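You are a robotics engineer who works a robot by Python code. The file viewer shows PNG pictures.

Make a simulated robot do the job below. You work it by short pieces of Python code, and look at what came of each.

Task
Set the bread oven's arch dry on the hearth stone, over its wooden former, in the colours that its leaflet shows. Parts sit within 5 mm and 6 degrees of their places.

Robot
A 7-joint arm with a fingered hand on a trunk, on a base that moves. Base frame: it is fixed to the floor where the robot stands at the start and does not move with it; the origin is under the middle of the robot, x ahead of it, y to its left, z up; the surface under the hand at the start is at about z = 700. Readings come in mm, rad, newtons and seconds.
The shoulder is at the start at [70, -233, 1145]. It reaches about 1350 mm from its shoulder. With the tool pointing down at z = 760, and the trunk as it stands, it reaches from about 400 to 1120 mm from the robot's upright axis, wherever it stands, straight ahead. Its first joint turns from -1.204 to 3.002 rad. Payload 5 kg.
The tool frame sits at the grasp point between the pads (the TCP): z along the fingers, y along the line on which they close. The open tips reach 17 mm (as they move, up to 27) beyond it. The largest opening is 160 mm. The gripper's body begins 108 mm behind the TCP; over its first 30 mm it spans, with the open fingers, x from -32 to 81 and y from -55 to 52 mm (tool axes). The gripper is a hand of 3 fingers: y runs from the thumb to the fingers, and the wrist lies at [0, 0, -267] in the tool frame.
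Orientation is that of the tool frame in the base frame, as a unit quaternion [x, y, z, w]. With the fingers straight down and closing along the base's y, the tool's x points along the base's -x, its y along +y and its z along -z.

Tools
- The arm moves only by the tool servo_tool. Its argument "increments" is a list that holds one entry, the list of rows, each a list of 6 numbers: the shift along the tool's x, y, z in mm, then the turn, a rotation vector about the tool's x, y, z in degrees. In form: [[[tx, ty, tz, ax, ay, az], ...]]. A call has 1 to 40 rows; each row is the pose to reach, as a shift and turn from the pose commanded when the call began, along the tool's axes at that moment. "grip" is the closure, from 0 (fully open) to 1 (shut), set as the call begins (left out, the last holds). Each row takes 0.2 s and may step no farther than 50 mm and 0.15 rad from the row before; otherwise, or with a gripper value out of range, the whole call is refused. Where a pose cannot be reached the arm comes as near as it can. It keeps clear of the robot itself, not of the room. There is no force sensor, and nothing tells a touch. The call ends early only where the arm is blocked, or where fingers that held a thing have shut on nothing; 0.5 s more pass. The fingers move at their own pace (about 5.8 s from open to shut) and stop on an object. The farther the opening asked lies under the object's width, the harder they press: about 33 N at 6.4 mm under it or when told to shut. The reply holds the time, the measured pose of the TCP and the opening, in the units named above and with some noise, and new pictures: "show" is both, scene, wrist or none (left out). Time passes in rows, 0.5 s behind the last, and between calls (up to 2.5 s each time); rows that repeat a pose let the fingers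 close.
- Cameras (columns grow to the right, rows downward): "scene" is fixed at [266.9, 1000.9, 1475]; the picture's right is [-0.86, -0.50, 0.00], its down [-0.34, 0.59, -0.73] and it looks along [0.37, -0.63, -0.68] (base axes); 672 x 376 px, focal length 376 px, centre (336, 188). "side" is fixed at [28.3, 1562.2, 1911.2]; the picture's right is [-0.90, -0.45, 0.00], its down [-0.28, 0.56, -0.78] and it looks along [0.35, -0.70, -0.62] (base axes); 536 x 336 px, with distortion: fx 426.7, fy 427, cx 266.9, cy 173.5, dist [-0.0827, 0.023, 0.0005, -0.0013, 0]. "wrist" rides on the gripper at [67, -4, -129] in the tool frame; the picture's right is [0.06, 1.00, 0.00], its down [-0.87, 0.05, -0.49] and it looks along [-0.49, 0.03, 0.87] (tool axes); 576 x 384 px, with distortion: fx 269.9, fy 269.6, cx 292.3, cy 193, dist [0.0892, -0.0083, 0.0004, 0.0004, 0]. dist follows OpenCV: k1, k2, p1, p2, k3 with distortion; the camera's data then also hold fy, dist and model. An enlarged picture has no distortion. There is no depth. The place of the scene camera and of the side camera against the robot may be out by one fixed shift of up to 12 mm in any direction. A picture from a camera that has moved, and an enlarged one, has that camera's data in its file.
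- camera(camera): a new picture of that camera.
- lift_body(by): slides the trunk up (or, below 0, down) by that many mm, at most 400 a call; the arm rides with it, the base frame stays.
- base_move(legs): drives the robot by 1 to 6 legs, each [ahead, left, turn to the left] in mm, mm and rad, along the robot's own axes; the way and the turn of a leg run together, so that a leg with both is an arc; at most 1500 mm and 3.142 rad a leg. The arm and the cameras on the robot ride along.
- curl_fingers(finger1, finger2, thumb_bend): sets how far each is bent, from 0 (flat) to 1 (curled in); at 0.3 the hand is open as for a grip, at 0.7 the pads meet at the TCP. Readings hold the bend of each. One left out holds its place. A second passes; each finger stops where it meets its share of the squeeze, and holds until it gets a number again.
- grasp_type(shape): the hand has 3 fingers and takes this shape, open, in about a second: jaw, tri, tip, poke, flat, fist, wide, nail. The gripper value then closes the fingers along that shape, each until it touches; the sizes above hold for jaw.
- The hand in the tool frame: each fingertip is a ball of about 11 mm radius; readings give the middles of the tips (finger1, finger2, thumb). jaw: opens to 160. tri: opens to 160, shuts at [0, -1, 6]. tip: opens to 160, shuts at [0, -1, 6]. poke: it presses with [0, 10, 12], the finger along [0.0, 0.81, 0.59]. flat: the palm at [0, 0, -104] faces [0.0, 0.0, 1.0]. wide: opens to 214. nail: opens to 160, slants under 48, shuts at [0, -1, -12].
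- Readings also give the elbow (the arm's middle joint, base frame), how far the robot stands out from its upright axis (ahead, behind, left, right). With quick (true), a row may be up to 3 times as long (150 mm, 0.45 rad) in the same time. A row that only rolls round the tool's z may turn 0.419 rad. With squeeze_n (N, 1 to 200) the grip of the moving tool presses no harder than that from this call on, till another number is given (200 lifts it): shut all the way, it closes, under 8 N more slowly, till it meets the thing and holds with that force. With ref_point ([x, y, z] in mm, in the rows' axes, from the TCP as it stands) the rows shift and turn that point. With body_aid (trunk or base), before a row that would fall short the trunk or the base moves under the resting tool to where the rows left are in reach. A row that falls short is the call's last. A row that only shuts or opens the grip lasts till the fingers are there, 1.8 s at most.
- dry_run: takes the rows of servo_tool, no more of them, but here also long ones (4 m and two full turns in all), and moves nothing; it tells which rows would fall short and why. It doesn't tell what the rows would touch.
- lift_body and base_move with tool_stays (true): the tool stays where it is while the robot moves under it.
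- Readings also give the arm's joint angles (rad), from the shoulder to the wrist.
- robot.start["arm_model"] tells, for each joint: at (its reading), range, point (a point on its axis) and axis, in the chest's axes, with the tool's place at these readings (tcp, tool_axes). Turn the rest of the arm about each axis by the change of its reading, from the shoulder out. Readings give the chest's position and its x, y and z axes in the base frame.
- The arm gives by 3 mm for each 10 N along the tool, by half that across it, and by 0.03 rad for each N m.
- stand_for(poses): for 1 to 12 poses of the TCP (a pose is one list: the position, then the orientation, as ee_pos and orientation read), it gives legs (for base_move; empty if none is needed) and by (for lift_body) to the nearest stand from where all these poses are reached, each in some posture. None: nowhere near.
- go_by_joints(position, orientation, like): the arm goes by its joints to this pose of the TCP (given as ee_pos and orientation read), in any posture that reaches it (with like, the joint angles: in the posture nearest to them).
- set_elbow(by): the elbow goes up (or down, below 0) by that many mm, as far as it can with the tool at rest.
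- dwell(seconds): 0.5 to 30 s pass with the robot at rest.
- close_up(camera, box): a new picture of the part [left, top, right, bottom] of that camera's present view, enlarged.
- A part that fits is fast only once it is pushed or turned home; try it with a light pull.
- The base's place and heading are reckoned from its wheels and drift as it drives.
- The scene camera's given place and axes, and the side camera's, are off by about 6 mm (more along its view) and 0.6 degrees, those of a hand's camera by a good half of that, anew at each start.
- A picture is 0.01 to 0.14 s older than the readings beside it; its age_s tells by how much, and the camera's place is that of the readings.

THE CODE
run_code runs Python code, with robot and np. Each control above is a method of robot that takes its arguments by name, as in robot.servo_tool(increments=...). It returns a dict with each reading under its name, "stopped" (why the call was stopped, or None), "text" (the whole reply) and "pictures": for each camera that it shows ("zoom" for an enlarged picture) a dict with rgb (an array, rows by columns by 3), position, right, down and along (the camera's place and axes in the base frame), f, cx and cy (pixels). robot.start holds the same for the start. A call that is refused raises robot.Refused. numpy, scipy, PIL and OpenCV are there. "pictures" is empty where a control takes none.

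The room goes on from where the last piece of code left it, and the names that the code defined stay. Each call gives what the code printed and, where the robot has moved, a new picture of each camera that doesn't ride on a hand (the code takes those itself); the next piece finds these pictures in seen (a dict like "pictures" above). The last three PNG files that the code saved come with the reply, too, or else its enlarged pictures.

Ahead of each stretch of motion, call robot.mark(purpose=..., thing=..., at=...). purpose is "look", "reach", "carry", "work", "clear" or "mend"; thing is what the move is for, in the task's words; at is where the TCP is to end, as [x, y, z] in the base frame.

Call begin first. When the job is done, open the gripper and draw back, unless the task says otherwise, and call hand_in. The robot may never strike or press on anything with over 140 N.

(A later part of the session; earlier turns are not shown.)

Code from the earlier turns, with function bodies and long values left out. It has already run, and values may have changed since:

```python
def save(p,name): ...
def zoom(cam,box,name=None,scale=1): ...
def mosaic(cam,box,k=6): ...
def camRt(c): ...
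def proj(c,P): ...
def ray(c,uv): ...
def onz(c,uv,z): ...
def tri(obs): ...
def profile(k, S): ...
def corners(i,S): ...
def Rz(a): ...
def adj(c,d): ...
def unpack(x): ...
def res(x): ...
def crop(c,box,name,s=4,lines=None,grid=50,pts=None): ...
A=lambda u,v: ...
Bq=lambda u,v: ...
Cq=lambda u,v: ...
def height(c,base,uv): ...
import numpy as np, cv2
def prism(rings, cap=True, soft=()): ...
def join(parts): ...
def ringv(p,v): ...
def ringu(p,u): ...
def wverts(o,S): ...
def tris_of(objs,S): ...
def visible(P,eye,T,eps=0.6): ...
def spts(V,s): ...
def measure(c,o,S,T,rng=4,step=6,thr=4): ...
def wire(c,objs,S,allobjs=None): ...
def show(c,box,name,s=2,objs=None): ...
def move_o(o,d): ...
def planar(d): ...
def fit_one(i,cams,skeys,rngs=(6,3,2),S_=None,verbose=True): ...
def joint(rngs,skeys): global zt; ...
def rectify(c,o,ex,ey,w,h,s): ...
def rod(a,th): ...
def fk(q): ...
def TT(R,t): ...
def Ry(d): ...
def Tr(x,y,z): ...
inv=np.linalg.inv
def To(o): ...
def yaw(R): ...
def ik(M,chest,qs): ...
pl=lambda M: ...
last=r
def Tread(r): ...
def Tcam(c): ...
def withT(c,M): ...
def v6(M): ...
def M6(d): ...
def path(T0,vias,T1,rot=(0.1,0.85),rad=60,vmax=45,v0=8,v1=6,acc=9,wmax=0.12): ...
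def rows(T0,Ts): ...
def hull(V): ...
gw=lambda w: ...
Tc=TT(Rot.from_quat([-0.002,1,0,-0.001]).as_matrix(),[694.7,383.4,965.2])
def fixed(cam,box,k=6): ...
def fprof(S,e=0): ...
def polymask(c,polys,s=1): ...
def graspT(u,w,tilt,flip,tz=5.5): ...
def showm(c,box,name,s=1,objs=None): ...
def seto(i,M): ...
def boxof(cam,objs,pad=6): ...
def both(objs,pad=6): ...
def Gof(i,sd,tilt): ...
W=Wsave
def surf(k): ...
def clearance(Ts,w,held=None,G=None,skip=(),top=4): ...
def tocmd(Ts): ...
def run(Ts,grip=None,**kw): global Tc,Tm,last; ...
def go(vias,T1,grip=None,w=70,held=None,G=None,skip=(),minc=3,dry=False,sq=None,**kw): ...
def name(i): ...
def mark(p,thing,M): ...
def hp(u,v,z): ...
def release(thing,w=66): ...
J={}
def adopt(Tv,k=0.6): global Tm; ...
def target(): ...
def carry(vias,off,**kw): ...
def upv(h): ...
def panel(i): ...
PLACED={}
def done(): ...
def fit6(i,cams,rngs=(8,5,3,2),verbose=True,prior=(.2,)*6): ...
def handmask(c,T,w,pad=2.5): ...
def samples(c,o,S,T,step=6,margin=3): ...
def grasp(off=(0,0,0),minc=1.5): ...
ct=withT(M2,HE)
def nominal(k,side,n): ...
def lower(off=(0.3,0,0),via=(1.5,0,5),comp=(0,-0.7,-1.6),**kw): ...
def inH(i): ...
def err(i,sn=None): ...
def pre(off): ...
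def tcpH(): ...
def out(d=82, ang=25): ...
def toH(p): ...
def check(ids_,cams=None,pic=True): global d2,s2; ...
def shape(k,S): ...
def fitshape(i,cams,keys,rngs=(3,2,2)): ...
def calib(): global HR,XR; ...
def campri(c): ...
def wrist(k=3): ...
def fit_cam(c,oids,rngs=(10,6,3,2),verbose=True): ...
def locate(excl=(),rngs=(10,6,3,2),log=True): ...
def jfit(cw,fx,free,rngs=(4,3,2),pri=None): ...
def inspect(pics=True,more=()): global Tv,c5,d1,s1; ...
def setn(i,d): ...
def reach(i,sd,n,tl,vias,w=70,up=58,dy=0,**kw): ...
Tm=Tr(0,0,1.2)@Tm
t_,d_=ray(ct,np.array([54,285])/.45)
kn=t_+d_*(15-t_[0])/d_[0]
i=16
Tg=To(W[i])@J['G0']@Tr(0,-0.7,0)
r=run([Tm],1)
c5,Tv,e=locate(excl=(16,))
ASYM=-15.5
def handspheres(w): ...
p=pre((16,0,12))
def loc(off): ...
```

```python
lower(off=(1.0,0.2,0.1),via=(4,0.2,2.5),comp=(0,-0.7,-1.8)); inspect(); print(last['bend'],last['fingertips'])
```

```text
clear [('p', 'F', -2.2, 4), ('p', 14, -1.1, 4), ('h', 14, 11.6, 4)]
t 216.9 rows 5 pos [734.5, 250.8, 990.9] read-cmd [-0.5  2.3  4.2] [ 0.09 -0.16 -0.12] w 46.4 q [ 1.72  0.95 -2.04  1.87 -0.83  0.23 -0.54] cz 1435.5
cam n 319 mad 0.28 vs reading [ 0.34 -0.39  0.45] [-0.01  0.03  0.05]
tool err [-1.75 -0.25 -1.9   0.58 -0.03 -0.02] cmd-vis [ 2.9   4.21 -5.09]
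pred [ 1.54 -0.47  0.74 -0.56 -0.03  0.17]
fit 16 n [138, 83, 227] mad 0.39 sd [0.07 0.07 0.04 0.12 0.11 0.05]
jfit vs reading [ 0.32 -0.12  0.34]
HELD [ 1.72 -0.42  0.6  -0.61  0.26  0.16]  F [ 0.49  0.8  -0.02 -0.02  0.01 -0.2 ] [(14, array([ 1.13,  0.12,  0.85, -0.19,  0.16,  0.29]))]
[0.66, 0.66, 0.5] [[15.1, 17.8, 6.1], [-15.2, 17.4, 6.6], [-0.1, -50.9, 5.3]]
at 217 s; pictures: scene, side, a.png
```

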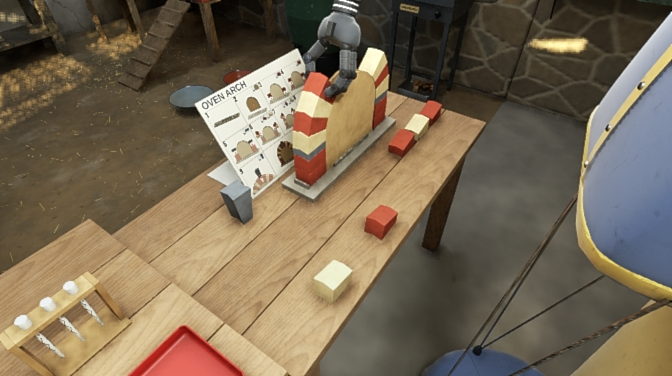

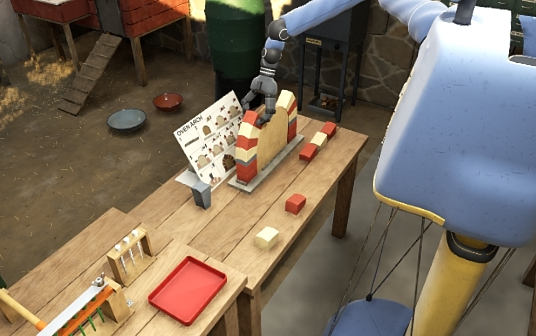

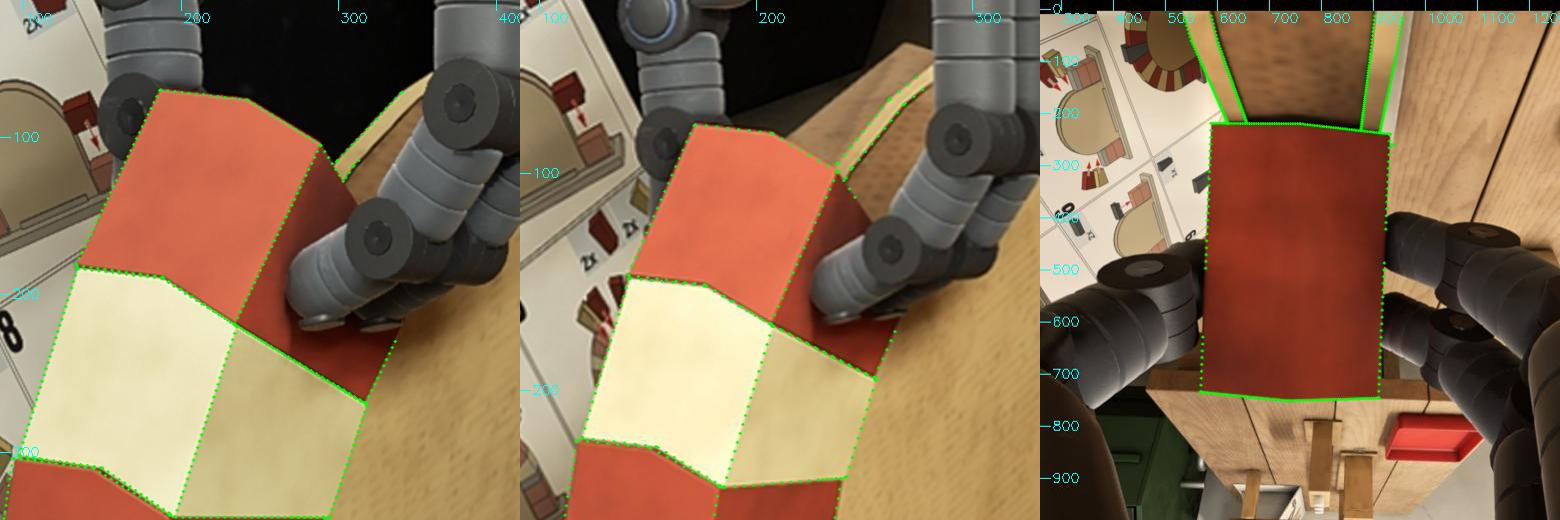

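```python
Tm=Tr(0,0,1.2)@Tm
o=out(88,42); oh=toH(o); PLACED[16]=(1,3)
T1=Tm.copy(); T1[:3,3]=hp(oh[0]-35,125,oh[2]+5)
mark('clear',name(16),T1)
r=robot.curl_fingers(finger1=0.6,finger2=0.6,thumb_bend=0.44); print(r['bend'],r['fingertips'],r['gripper_width']); last=r
assert r['gripper_width']>62
go([o],T1,w=69,rad=45,vmax=30,v1=20)
ASYM=0
u,v=inH(3)
reach(3,-1,3,24,[hp(-60,185,oh[2]-30),hp(u+10,v+5,140)],rad=[100,60],rot=(0.05,0.88),vmax=42,v0=20)
c5,Tv,e=locate(); showm(c5,None,'b.png',.45); check([14,16],pic=True)
```

```text
[0.6, 0.6, 0.45] [[14.6, 30.8, 5.7], [-14.8, 30.8, 6.1], [-0.5, -65.1, 4.5]] 81.9
clear [('h', 16, 6.9, 0), ('h', 14, 24.4, 0), ('h', 'F', 33.9, 0)]
t 220.2 rows 8 pos [624.0, 225.1, 1081.9] read-cmd [-0.4  1.3  2.3] [ 0.18 -0.42 -0.1 ] w 81.4 q [ 1.89  1.15 -2.04  2.16 -0.95  0.22 -0.45] cz 1436.6
clear [('h', 3, 21.2, 15), ('h', 6, 50.9, 8), ('h', 9, 52.0, 9)]
t 223.8 rows 16 pos [563.3, -209.3, 784.9] read-cmd [-1.5  2.   0.8] [ 0.37  0.03 -0.  ] w 70.5 q [ 1.5   1.37 -2.21  1.44 -0.76  0.47 -1.35] cz 1436.1
cam n 937 mad 0.32 vs reading [ 0.96 -0.85  0.44] [0.05 0.1  0.04]
tool err [ 0.07  0.17  2.28  0.16 -0.24 -0.13] cmd-vis [ 3.36  4.04 -1.71]
fit 14 n [184, 109] mad 0.2 sd [0.9  0.51 0.17 0.19 0.15 0.12]
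  placed 14 [2.21 0.62 1.09 0.17 0.18 0.44]
fit 16 n [184, 110] mad 0.3 sd [0.84 0.48 0.15 0.23 0.15 0.13]
  placed 16 [ 2.65 -0.31  0.51  0.14  0.38  0.41]
at 224 s; pictures: scene, side, b.png, a.png
```

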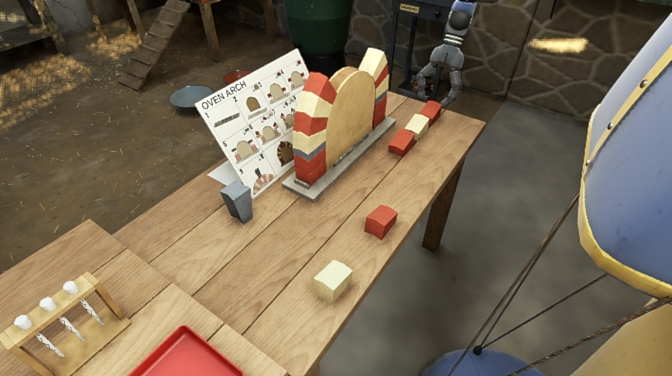

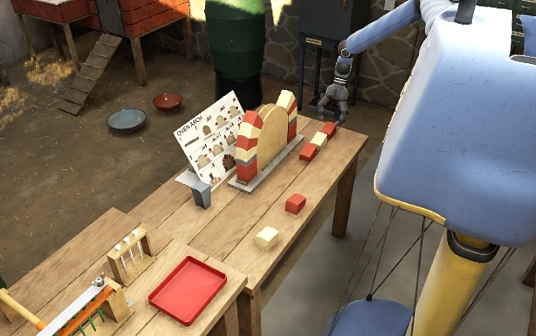

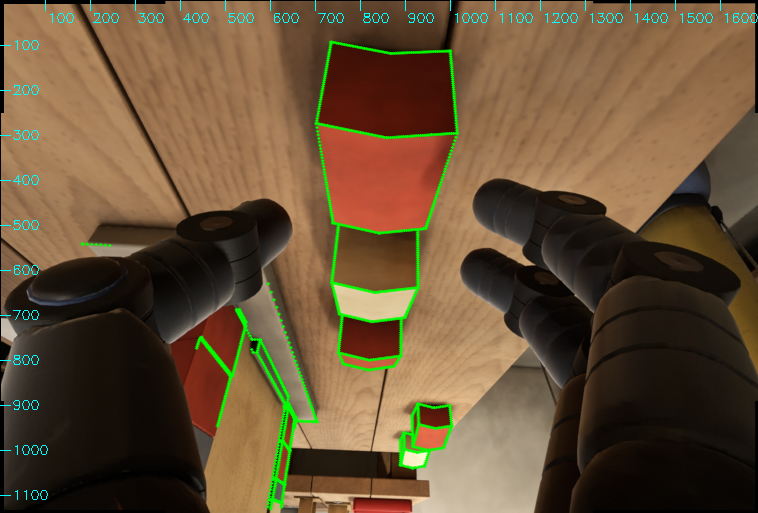

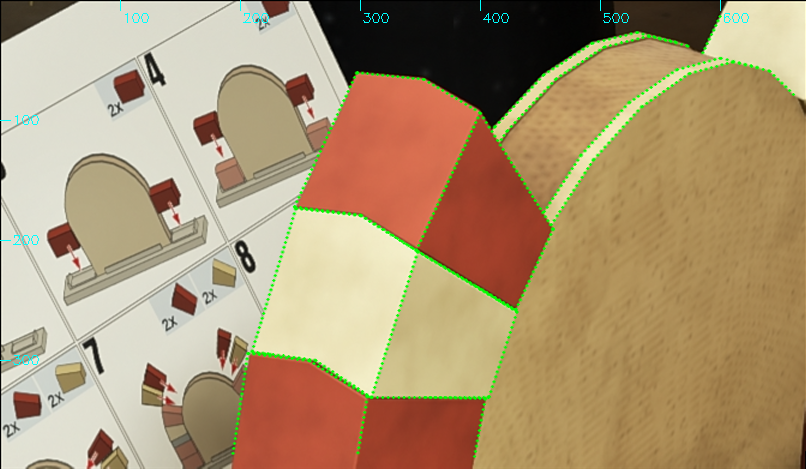

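```python
def check(ids_,cams=None,pic=True):
    global s2,d2
    s2,d2=both(ids_,10)
    for i in ids_:
        fit6(i,[s2,d2]+(cams or []),(4,3,2),prior=(3,3,3,3,4,2)); print('  placed',i,err(i))
    if pic: showm(s2,None,'a.png',min(1.2,1000/max(s2['rgb'].shape)))
setn(10,[1.2,-.6,.7,.5,0,.3]); setn(14,[1.2,.2,1,0,.1,.3]); setn(16,[1.6,-.6,.6,0,.3,.3])
adopt(Tv); grasp()
carry([upv(175),loc((85,50,45))*1 if False else loc((80,-45,45))],(16,0,12),rad=[80,45],rot=(0.18,0.75),vmax=34)
inspect()
```

```text
clear [('h', 'table', 7.1, 4), ('h', 3, 8.1, 2), ('h', 4, 55.3, 4)]
t 225.2 rows 5 pos [565.0, -210.4, 729.9] read-cmd [0.1 1.8 1.7] [ 0.5  -0.11  0.03] w 70.5 q [ 1.33  1.31 -2.14  1.36 -0.67  0.49 -1.34] cz 1435.7
t 227.3 rows 1 pos [566.8, -209.7, 729.9] read-cmd [1.9 2.5 1.7] [ 0.5  -0.11  0.03] w 48.6 q [ 1.33  1.31 -2.14  1.36 -0.67  0.49 -1.34] cz 1435.6
[[14.9, 34.9, 6.1], [-14.6, 35.1, 6.4], [-1.0, -34.9, 4.3]]
clear [('p', 6, 9.3, 13), ('p', 'table', 9.5, 0), ('p', 'F', 16.4, 18)]
t 231.6 rows 19 pos [731.1, 7.9, 1011.9] read-cmd [1.3 2.4 3.5] [-0.13  0.11  0.01] w 48.6 q [ 1.95  0.82 -2.32  1.8  -1.32 -0.03 -0.57] cz 1435.6
cam n 606 mad 0.2 vs reading [0.08 0.84 0.4 ] [ 0.02 -0.02 -0.04]
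tool err [ 0.91 -2.18 -2.83  0.08  0.39  0.03] cmd-vis [ 1.18  4.24 -4.68]
pred [18.18  2.22 14.17  0.06 -0.39 -0.06]
fit 3 n [157, 100, 378] mad 0.44 sd [0.06 0.05 0.05 0.07 0.06 0.05]
jfit vs reading [-0.06  0.68  0.34]
HELD [18.94  1.32 13.87  0.03 -0.78 -0.16]  F [ 0.45  0.77  0.12 -0.06  0.01 -0.17] [(6, array([ 0.65, -0.23,  0.78,  0.29,  0.08, -0.12]))]
at 232 s; pictures: scene, side, a.png
```

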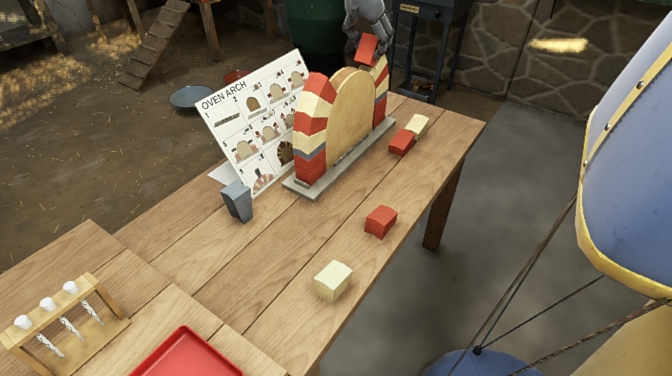

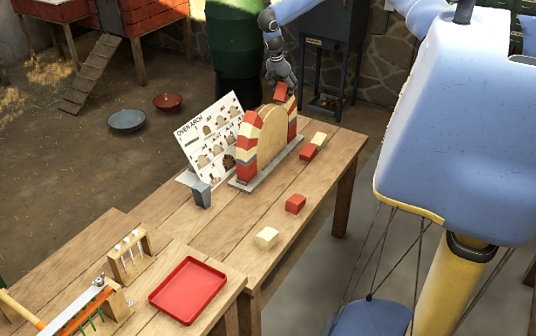

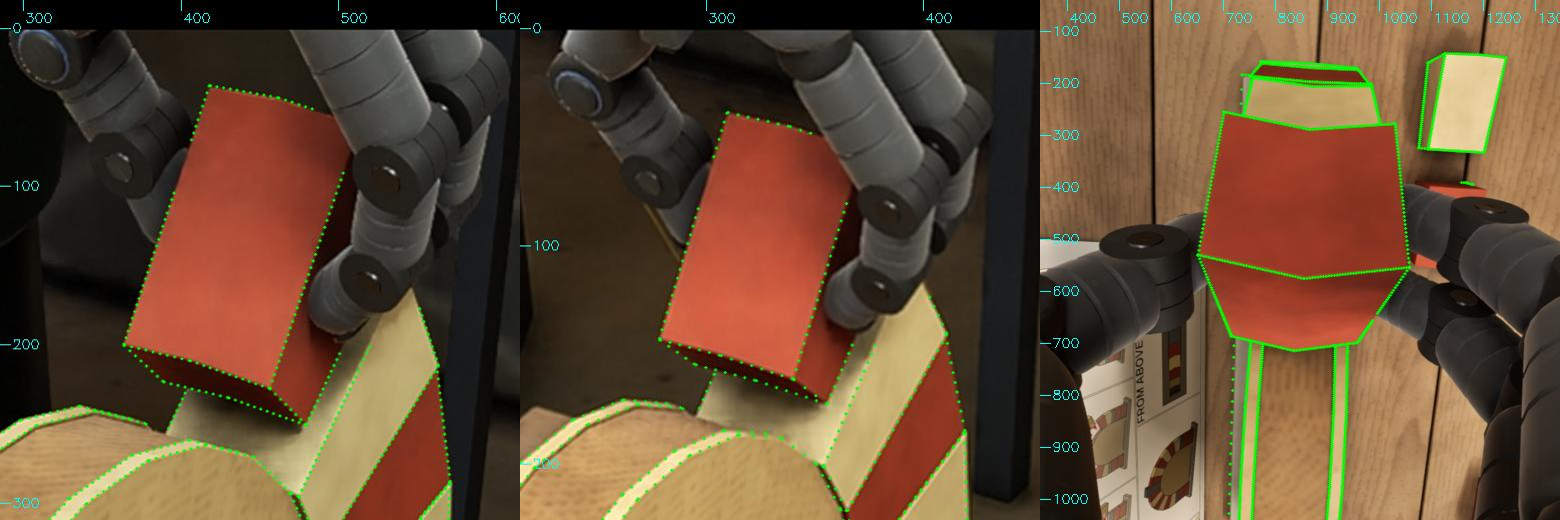

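```python
def autocomp():
    d=np.array([2.2,4.4,-5.0])-(Tc[:3,3]-Tv[:3,3]); c=np.clip(d*[.5,.5,1],[-.7,-.7,-2],[.7,.7,-.5]); print('comp',c); return c
lower(off=(0.6,0,0.2),via=(4,0,2.5),comp=autocomp()); inspect()
```

```text
comp [ 0.44  0.02 -0.5 ]
clear [('p', 'F', -0.9, 5), ('p', 6, -0.3, 5), ('h', 6, 7.8, 5)]
t 233.0 rows 6 pos [729.5, 10.4, 990.8] read-cmd [0.1 0.5 5.1] [-0.17  0.1  -0.1 ] w 48.6 q [ 1.91  0.82 -2.32  1.79 -1.3  -0.05 -0.57] cz 1435.9
cam n 760 mad 0.25 vs reading [-0.16  0.8   1.14] [-0.1   0.05  0.01]
tool err [-0.17  0.62 -1.58 -0.    0.19  0.06] cmd-vis [ 1.88  3.68 -6.09]
pred [ 0.82 -0.19  1.35 -0.02 -0.19 -0.05]
fit 3 n [123, 81, 376] mad 0.61 sd [0.06 0.05 0.05 0.07 0.05 0.05]
jfit vs reading [-0.44  0.39  1.05]
HELD [ 1.11 -0.39  1.32  0.08 -0.26 -0.01]  F [ 0.48  0.8   0.15 -0.06  0.01 -0.17] [(6, array([ 0.61, -0.31,  0.57, -0.11,  0.22, -0.14]))]
at 233 s; pictures: scene, side, a.png
```

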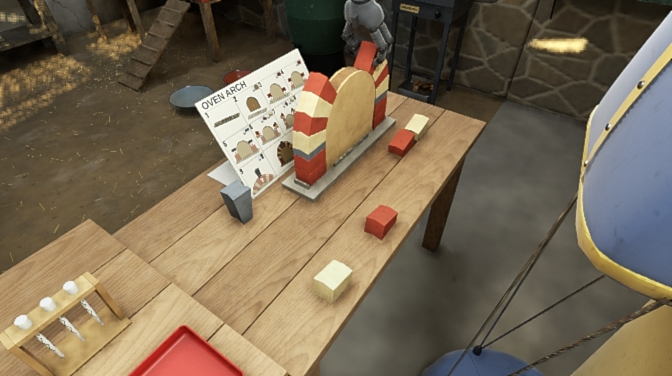

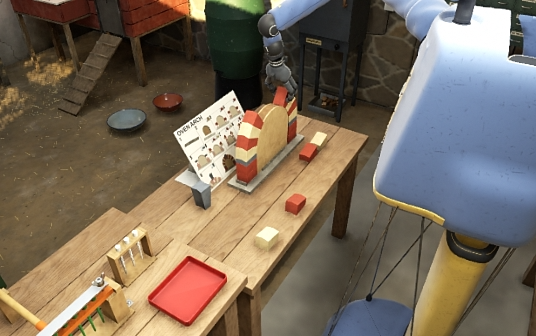

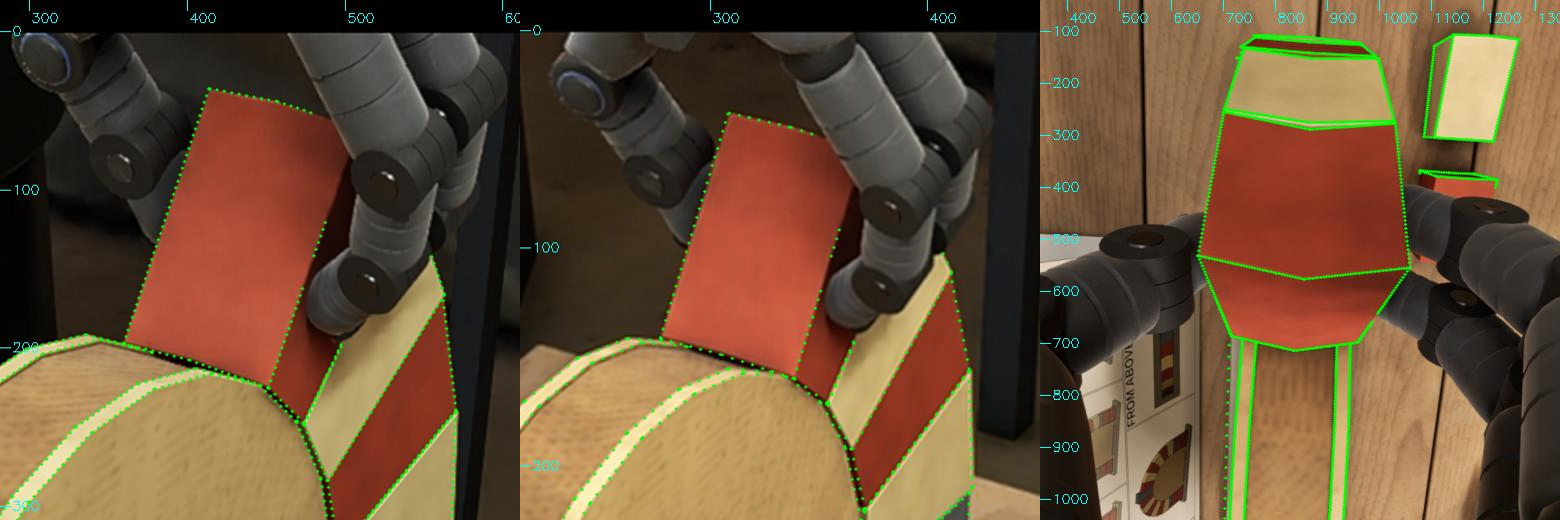

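```python
def Gof(i,sd,tilt):
    k=W[i]['k']; u,w={'P':(0,26),'I':(0,15),'K':(0,82),'W':(7,25)}[k]; return graspT(u,w,tilt,sd<0)
Tm=Tr(0,0,-1.0)@Tm
o=out(88,45); oh=toH(o); done()
u,v=inH(4)
reach(4,-1,4,33,[o,hp(oh[0]-45,165,oh[2]-12),hp(u-8,v+3,150)],rad=[45,75,50],rot=(0.25,0.85),vmax=38)
c5,Tv,e=locate(); showm(c5,None,'b.png',.45); check([6,3],pic=True)
```

```text
t 234.8 rows 1 pos [728.6, 12.4, 988.2] read-cmd [-0.8  2.5  2.5] [-0.17  0.1  -0.1 ] w 67.7 q [ 1.91  0.82 -2.32  1.79 -1.29 -0.05 -0.57] cz 1435.8
clear [('h', 3, 6.4, 1), ('h', 6, 19.5, 0), ('h', 4, 20.2, 16)]
t 238.7 rows 17 pos [570.8, -102.1, 787.4] read-cmd [-1.7  1.   2.5] [ 0.17 -0.02  0.3 ] w 69.6 q [ 1.53  1.33 -2.3   1.56 -0.59  0.54 -1.19] cz 1436.6
cam n 1209 mad 0.34 vs reading [0.91 0.03 0.86] [0.01 0.17 0.04]
tool err [ 0.5   2.25  1.56 -0.03 -0.29 -0.28] cmd-vis [ 3.52  3.73 -2.05]
fit 6 n [100, 63] mad 0.1 sd [0.23 0.18 0.28 0.17 0.22 0.15]
  placed 6 [ 0.73 -0.5   0.57 -0.98  0.28 -0.18]
fit 3 n [187, 120] mad 0.19 sd [0.18 0.19 0.33 0.15 0.2  0.15]
  placed 3 [ 1.07 -0.14  1.16  0.38 -0.15 -0.08]
at 239 s; pictures: scene, side, b.png, a.png
```

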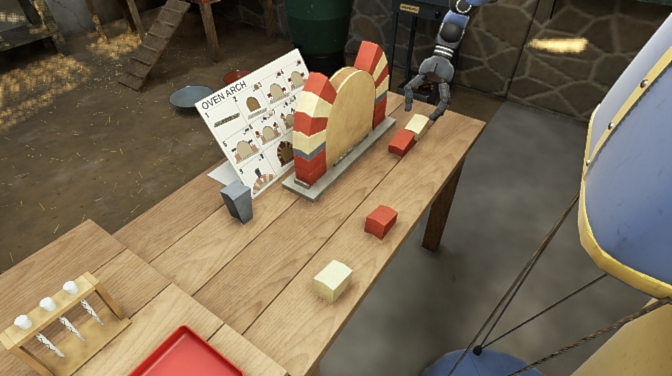

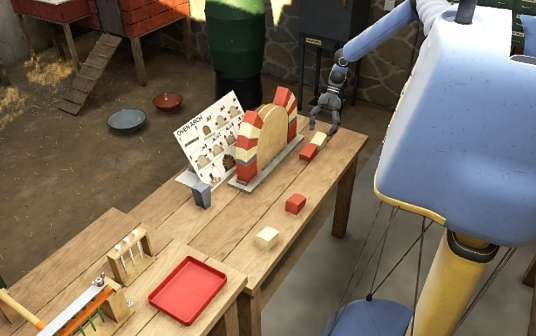

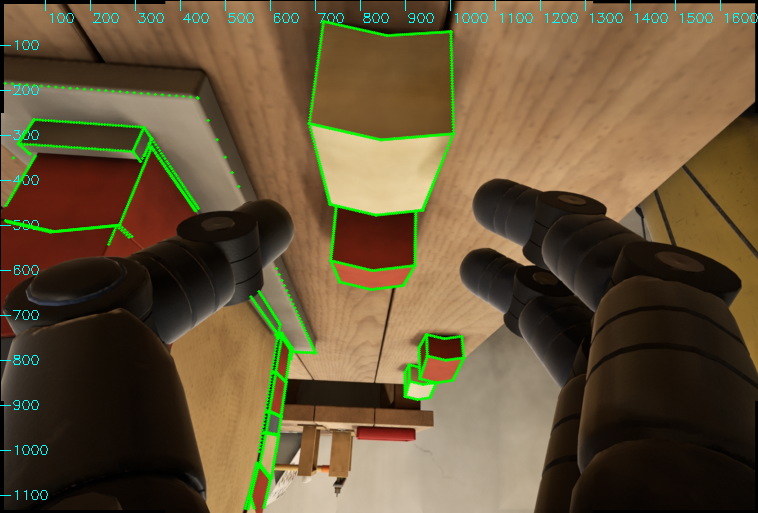

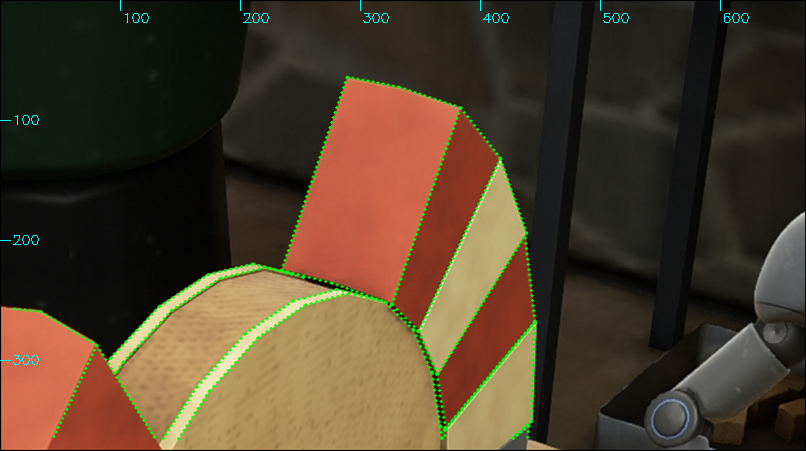

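```python
adopt(Tv); grasp()
carry([upv(150),loc((70,-130,30)),loc((62,0,30))],(17,0,12),rad=[70,60,35],rot=(0.15,0.75),vmax=34,minc=7)
inspect()
```

```text
clear [('h', 'table', 6.0, 4), ('h', 4, 8.1, 2), ('h', 'H', 24.9, 4)]
t 240.2 rows 5 pos [573.1, -100.7, 730.6] read-cmd [-1.6  3.1  2.1] [ 0.36 -0.1  -0.14] w 69.6 q [ 1.31  1.28 -2.16  1.47 -0.53  0.55 -1.2 ] cz 1436.2
t 242.4 rows 1 pos [575.1, -101.8, 730.4] read-cmd [0.4 2.  1.9] [ 0.34 -0.08 -0.21] w 49.0 q [ 1.32  1.28 -2.16  1.47 -0.53  0.55 -1.2 ] cz 1436.2
[[14.7, 34.4, 5.7], [-14.8, 34.7, 5.2], [-0.2, -35.1, 3.9]]
clear [('p', 'table', 9.5, 0), ('p', 3, 11.2, 19), ('h', 'table', 15.3, 0)]
t 246.9 rows 20 pos [735.3, 49.4, 1039.4] read-cmd [1.7 2.7 3. ] [0.07 0.04 0.08] w 48.8 q [ 2.    0.69 -2.39  1.82 -1.34  0.02 -0.45] cz 1436.3
cam n 561 mad 0.32 vs reading [0.42 0.03 0.05] [0.05 0.03 0.01]
tool err [-0.51 -2.83 -1.23  0.13 -0.04  0.06] cmd-vis [ 0.62  3.04 -3.  ]
pred [17.22  2.88 13.32  0.07  0.04 -0.12]
fit 4 n [134, 95, 345] mad 0.3 sd [0.04 0.05 0.03 0.06 0.03 0.06]
jfit vs reading [0.27 0.17 0.26]
HELD [17.94  2.25 14.06  0.57 -0.58 -0.15]  F [ 0.43  0.77  0.08 -0.04  0.01 -0.18] [(3, array([ 1.09, -0.08,  1.19,  0.38,  0.02, -0.  ]))]
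at 247 s; pictures: scene, side, a.png
```

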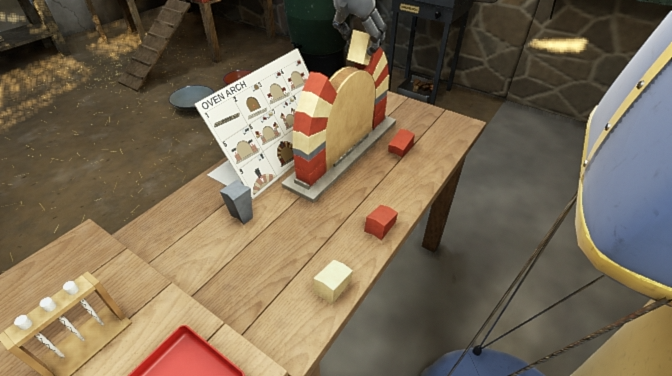

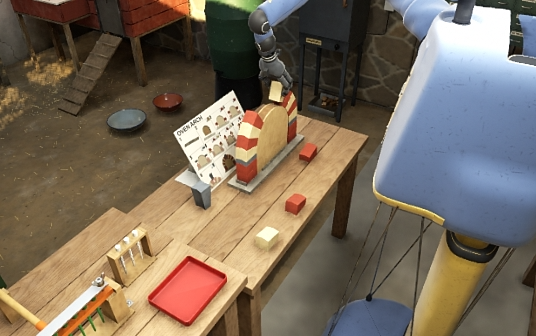

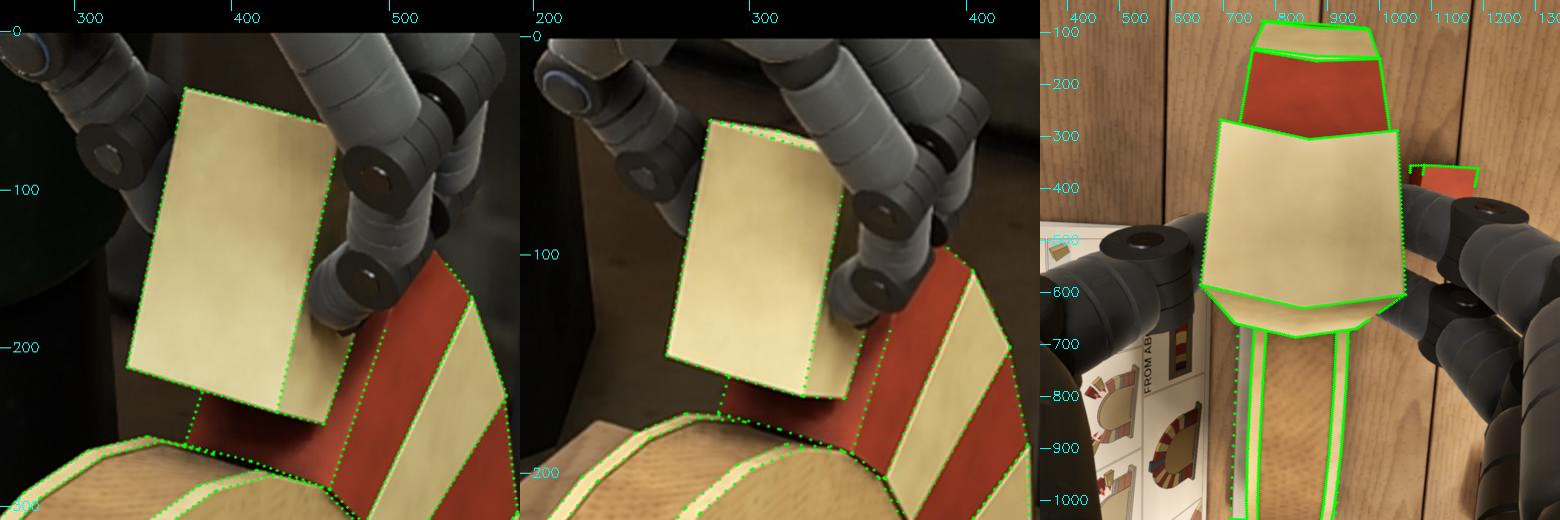

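```python
lower(off=(0.7,0,0.4),via=(4.5,0,2),comp=(0.5,0.1,-1.8)); inspect()
```

```text
clear [('p', 'F', -2.2, 5), ('p', 3, -1.0, 5), ('h', 3, 5.8, 5)]
t 248.4 rows 6 pos [733.3, 48.3, 1017.5] read-cmd [1.2 3.  4.6] [-0.04 -0.11  0.16] w 48.8 q [ 1.97  0.69 -2.39  1.81 -1.32  0.   -0.45] cz 1436.3
cam n 465 mad 0.28 vs reading [-0.92 -0.41  1.07] [-0.1   0.07  0.07]
tool err [ 0.4   0.74 -2.82  0.08  0.27  0.07] cmd-vis [ 1.36  2.22 -5.97]
pred [ 1.17 -0.2   1.58  0.03 -0.27 -0.1 ]
fit 4 n [122, 87, 342] mad 0.54 sd [0.05 0.06 0.03 0.07 0.03 0.08]
jfit vs reading [-1.33 -1.31  0.76]
HELD [ 1.53 -0.6   1.17 -0.    0.02  0.09]  F [ 0.26  0.69  0.01 -0.05 -0.   -0.17] [(3, array([ 0.83, -0.24,  0.85,  0.15,  0.53, -0.11]))]
at 248 s; pictures: scene, side, a.png
```

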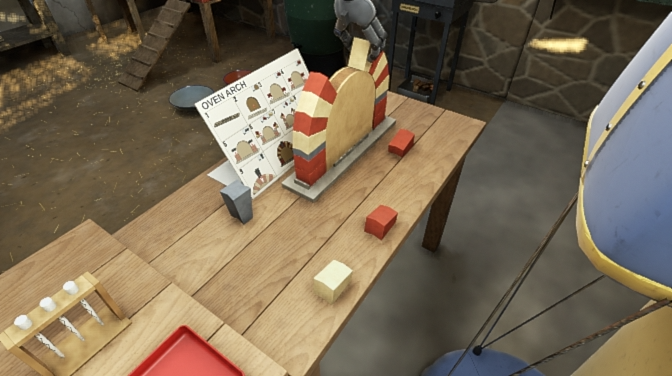

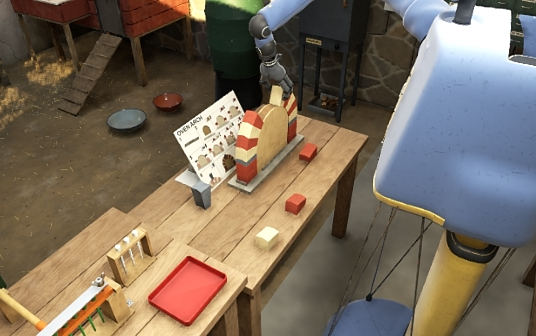

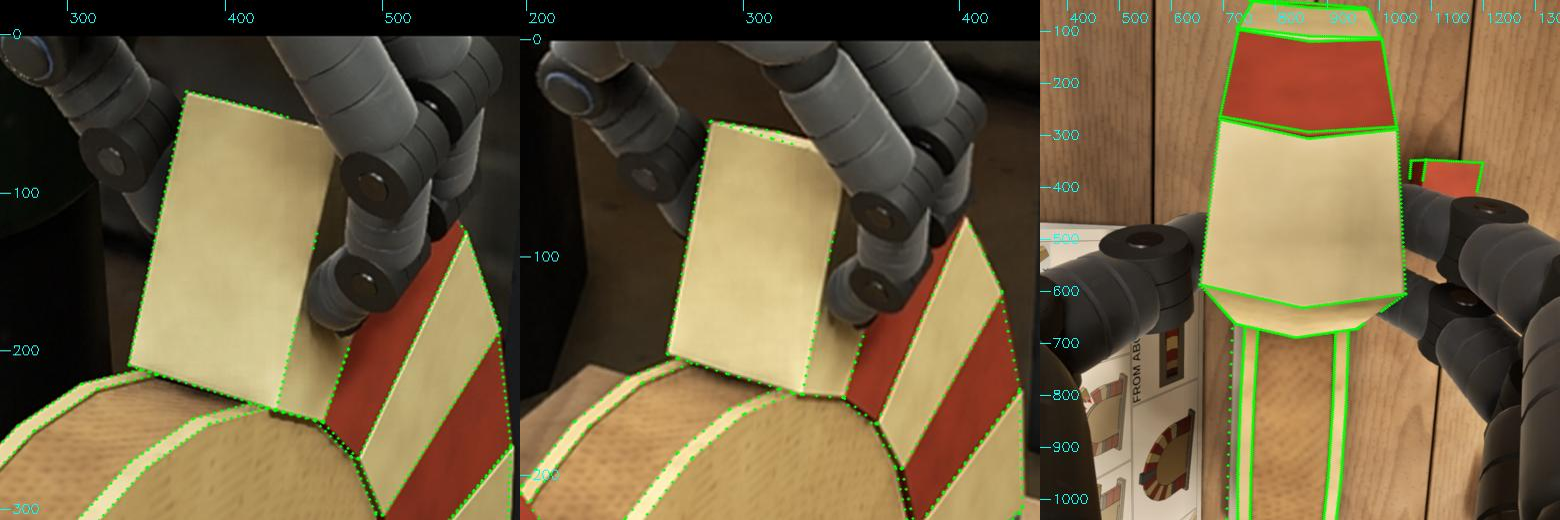

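```python
def resync(): 
    global Tm
    Tm=Tm.copy(); Tm[:3,3]=Tc[:3,3]-np.array([2.3,4.2,-2.2])
resync()
o=out(88,52); oh=toH(o); done()
u,v=inH(15)
reach(15,1,4,23,[o,hp(oh[0]+60,180,oh[2]-8),hp(u-20,v,150)],rad=[45,80,60],rot=(0.25,0.85),vmax=45)
c5,Tv,e=locate(); showm(c5,None,'b.png',.45); check([3,4],pic=False)
```

```text
t 250.2 rows 1 pos [732.5, 46.4, 1013.4] read-cmd [0.4 1.1 0.5] [-0.05  0.03  0.05] w 67.2 q [ 1.97  0.69 -2.39  1.81 -1.32  0.   -0.45] cz 1435.8
clear [('h', 4, 7.7, 0), ('h', 3, 17.6, 0), ('h', 15, 21.8, 21)]
t 255.7 rows 22 pos [520.0, 601.1, 788.2] read-cmd [-0.1  0.3  1.4] [ 0.12  0.04 -0.01] w 68.9 q [ 1.54 -0.25 -2.28  1.66 -1.24  0.07  0.42] cz 1437.1
cam n 158 mad 0.18 vs reading [-0.17 -0.57  0.06] [-0.03  0.01 -0.03]
tool err [-0.1   0.86 -0.09 -0.07  0.05  0.14] cmd-vis [ 3.14  4.   -2.24]
fit 3 n [98, 70] mad 0.11 sd [0.19 0.17 0.29 0.14 0.22 0.17]
  placed 3 [ 0.84 -0.16  0.92 -0.    0.42  0.13]
fit 4 n [187, 144] mad 0.14 sd [0.12 0.16 0.29 0.13 0.16 0.13]
  placed 4 [ 1.52 -0.58  1.15 -0.03  0.02 -0.08]
at 256 s; pictures: scene, side, b.png
```

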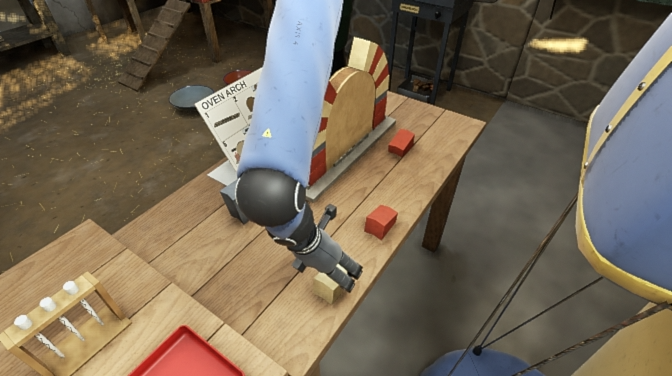

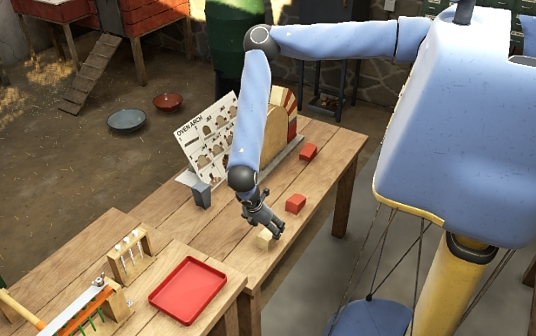

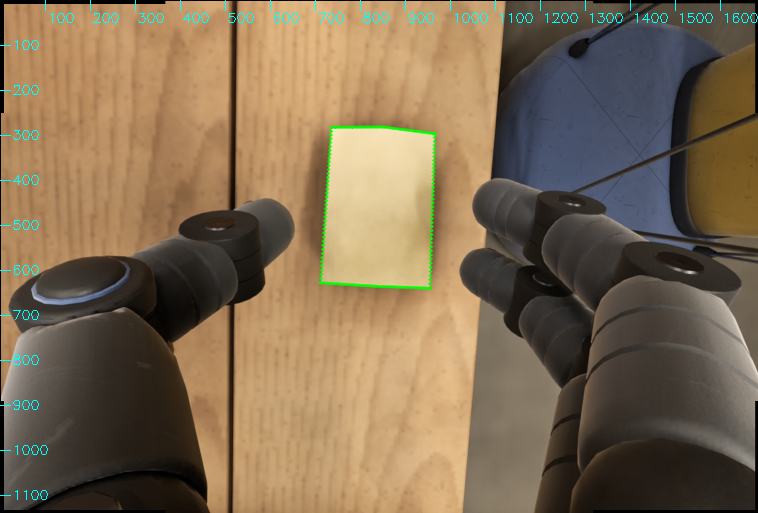

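```python
adopt(Tv); grasp()
carry([upv(130),loc((105,45,32))],(17,0,12),rad=[65,55],rot=(0.15,0.75),vmax=36,minc=7)
inspect()
```

```text
clear [('h', 15, 8.1, 2), ('h', 'table', 8.4, 4), ('h', 'table2', 98.9, 0)]
t 257.1 rows 5 pos [520.7, 601.9, 729.6] read-cmd [-0.3  1.3  0.9] [ 0.01  0.14 -0.12] w 68.9 q [ 1.43 -0.24 -2.29  1.55 -1.26  0.01  0.36] cz 1436.6
t 258.6 rows 1 pos [521.0, 601.8, 729.0] read-cmd [0.  1.2 0.3] [ 0.09  0.05 -0.11] w 49.5 q [ 1.43 -0.24 -2.29  1.55 -1.26  0.01  0.36] cz 1437.9
[[14.9, 35.7, 6.2], [-15.2, 36.9, 6.1], [0.4, -34.3, 3.8]]
clear [('p', 'table', 9.4, 0), ('p', 16, 11.8, 22), ('p', 'F', 16.8, 22)]
t 264.4 rows 23 pos [748.6, 212.2, 1037.4] read-cmd [0.8 1.  1.6] [ 0.1  -0.16 -0.21] w 48.8 q [ 1.84  1.03 -2.14  1.84 -0.74  0.38 -0.58] cz 1435.7
cam n 294 mad 0.21 vs reading [0.27 0.57 1.02] [ 0.12 -0.01 -0.05]
tool err [ 1.45 -1.36 -1.95  0.28 -0.31  0.14] cmd-vis [ 1.99  6.38 -3.12]
pred [16.59 -1.52 14.32 -0.31 -0.31 -0.02]
fit 15 n [191, 114, 233] mad 0.31 sd [0.04 0.05 0.04 0.08 0.06 0.05]
jfit vs reading [0.35 0.73 1.18]
HELD [16.99 -0.91 13.53 -0.87 -0.16  0.62]  F [ 0.32  0.65 -0.02 -0.04  0.   -0.21] [(16, array([ 1.98, -0.68,  0.66,  0.12,  0.55,  0.4 ]))]
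at 264 s; pictures: scene, side, a.png
```

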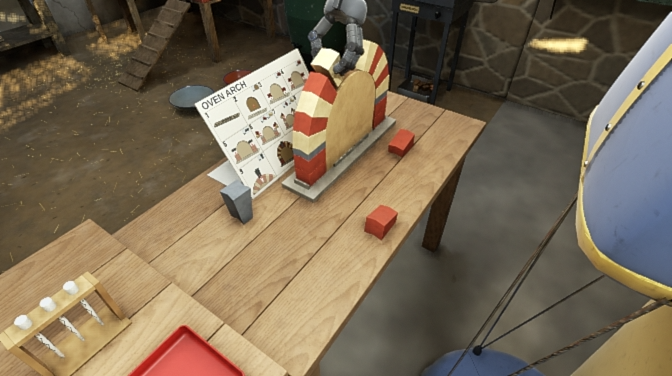

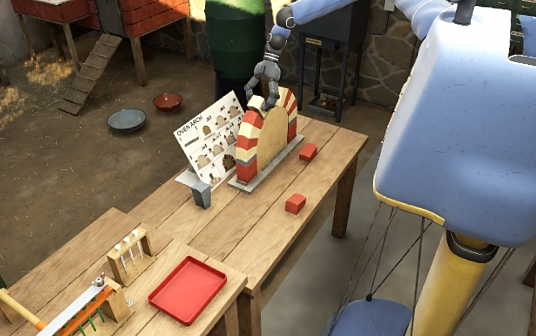

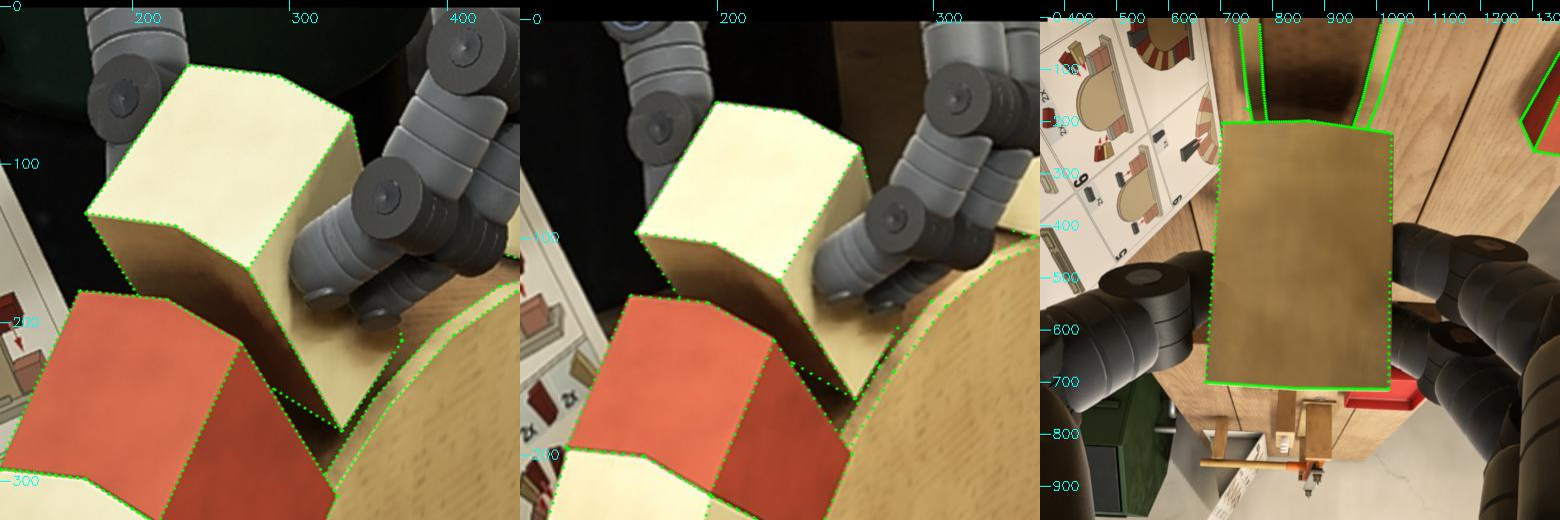

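```python
lower(off=(1.0,-0.2,0.1),via=(4.5,-0.2,1.8),comp=(0,-0.7,-1.8)); inspect()
```

```text
clear [('p', 'F', -2.5, 5), ('p', 16, -0.3, 5), ('h', 16, 10.5, 5)]
t 265.7 rows 6 pos [747.8, 213.6, 1016.6] read-cmd [0.  1.1 3.3] [-0.03 -0.35 -0.17] w 48.8 q [ 1.81  1.01 -2.15  1.82 -0.73  0.38 -0.6 ] cz 1435.9
cam n 305 mad 0.21 vs reading [-0.18  0.56  0.64] [ 0.19  0.13 -0.01]
tool err [-1.78  0.84 -1.23  0.02  0.29 -0.22] cmd-vis [ 2.69  5.32 -5.26]
pred [1.1  0.56 0.14 0.07 0.28 0.21]
fit 15 n [159, 97, 231] mad 0.27 sd [0.04 0.06 0.04 0.09 0.06 0.05]
jfit vs reading [-0.31  0.55  0.87]
HELD [ 1.5   0.64  0.68 -0.01  0.11  0.26]  F [ 0.42  0.72  0.08 -0.04  0.   -0.2 ] [(16, array([ 2.03, -0.48,  0.43,  0.01,  0.62,  0.39]))]
at 266 s; pictures: scene, side, a.png
```

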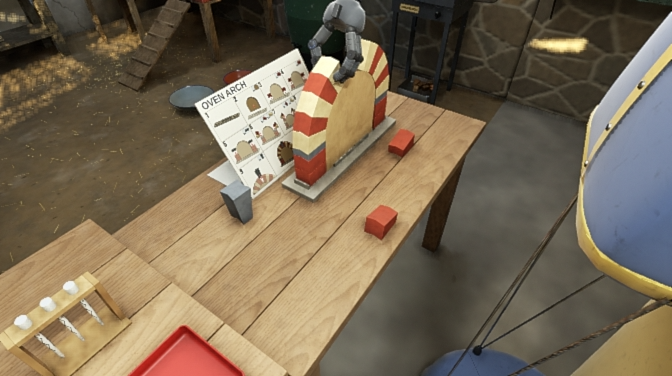

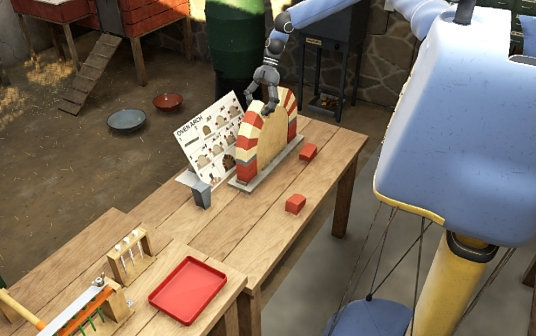

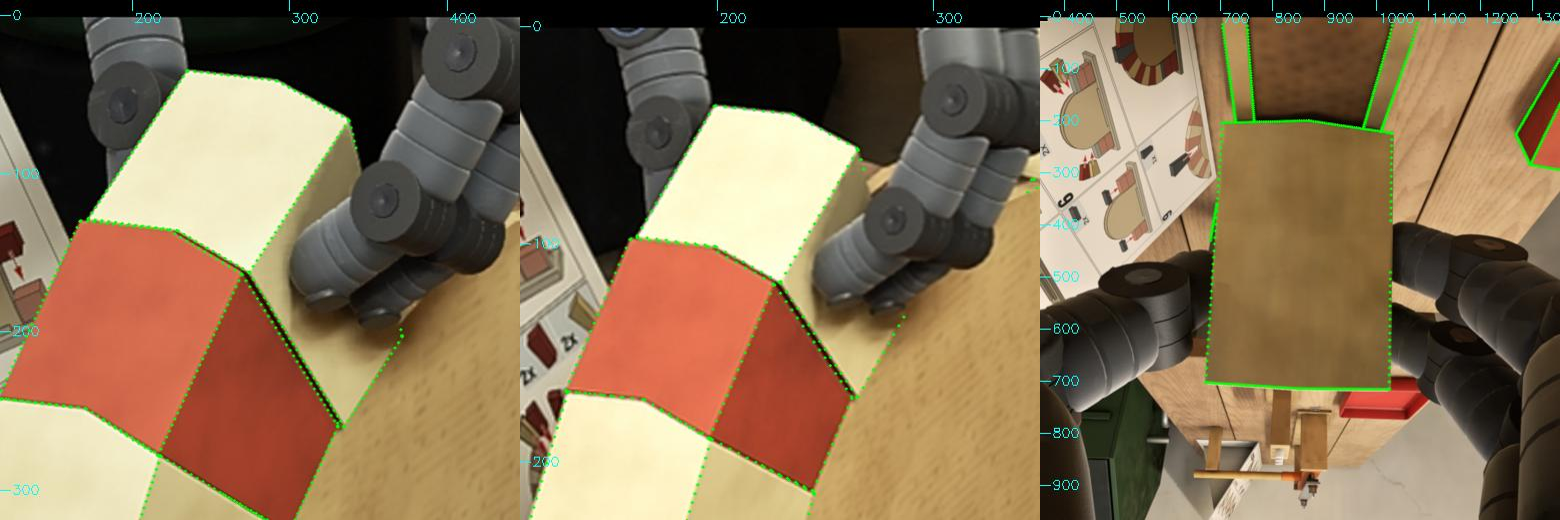

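```python
resync()
o=out(88,52); oh=toH(o); done()
u,v=inH(11)
reach(11,1,5,31,[o,hp(oh[0]+50,180,oh[2]-8),hp(u+5,v,160)],rad=[45,80,60],rot=(0.25,0.88),vmax=40)
c5,Tv,e=locate(); showm(c5,None,'b.png',.45); check([16,15],pic=True)
```

```text
t 267.0 rows 1 pos [748.2, 214.6, 1015.2] read-cmd [0.4 2.1 1.9] [-0.05 -0.17 -0.2 ] w 68.2 q [ 1.81  1.01 -2.15  1.82 -0.73  0.38 -0.6 ] cz 1435.7
clear [('h', 15, 6.6, 0), ('h', 11, 20.5, 18), ('h', 16, 20.5, 0)]
t 271.5 rows 19 pos [500.0, 381.6, 786.7] read-cmd [-0.5  3.4  0.3] [0.11 0.07 0.12] w 69.6 q [ 1.56 -0.02 -2.41  1.91 -1.27 -0.05  0.43] cz 1436.7
cam n 207 mad 0.21 vs reading [ 0.33 -0.72  1.03] [-0.05  0.02  0.03]
tool err [-0.76  0.73  0.28 -0.23  0.21 -0.11] cmd-vis [ 2.98  3.63 -1.57]
fit 16 n [55, 68] mad 0.18 sd [0.33 0.27 0.17 0.22 0.22 0.36]
  placed 16 [ 1.85 -0.29  0.38  0.01  0.69 -0.11]
fit 15 n [34, 46] mad 0.14 sd [0.27 0.25 0.2  0.27 0.22 0.64]
  placed 15 [ 1.53  0.63  0.69  0.08  0.16 -0.16]
at 271 s; pictures: scene, side, b.png, a.png
```

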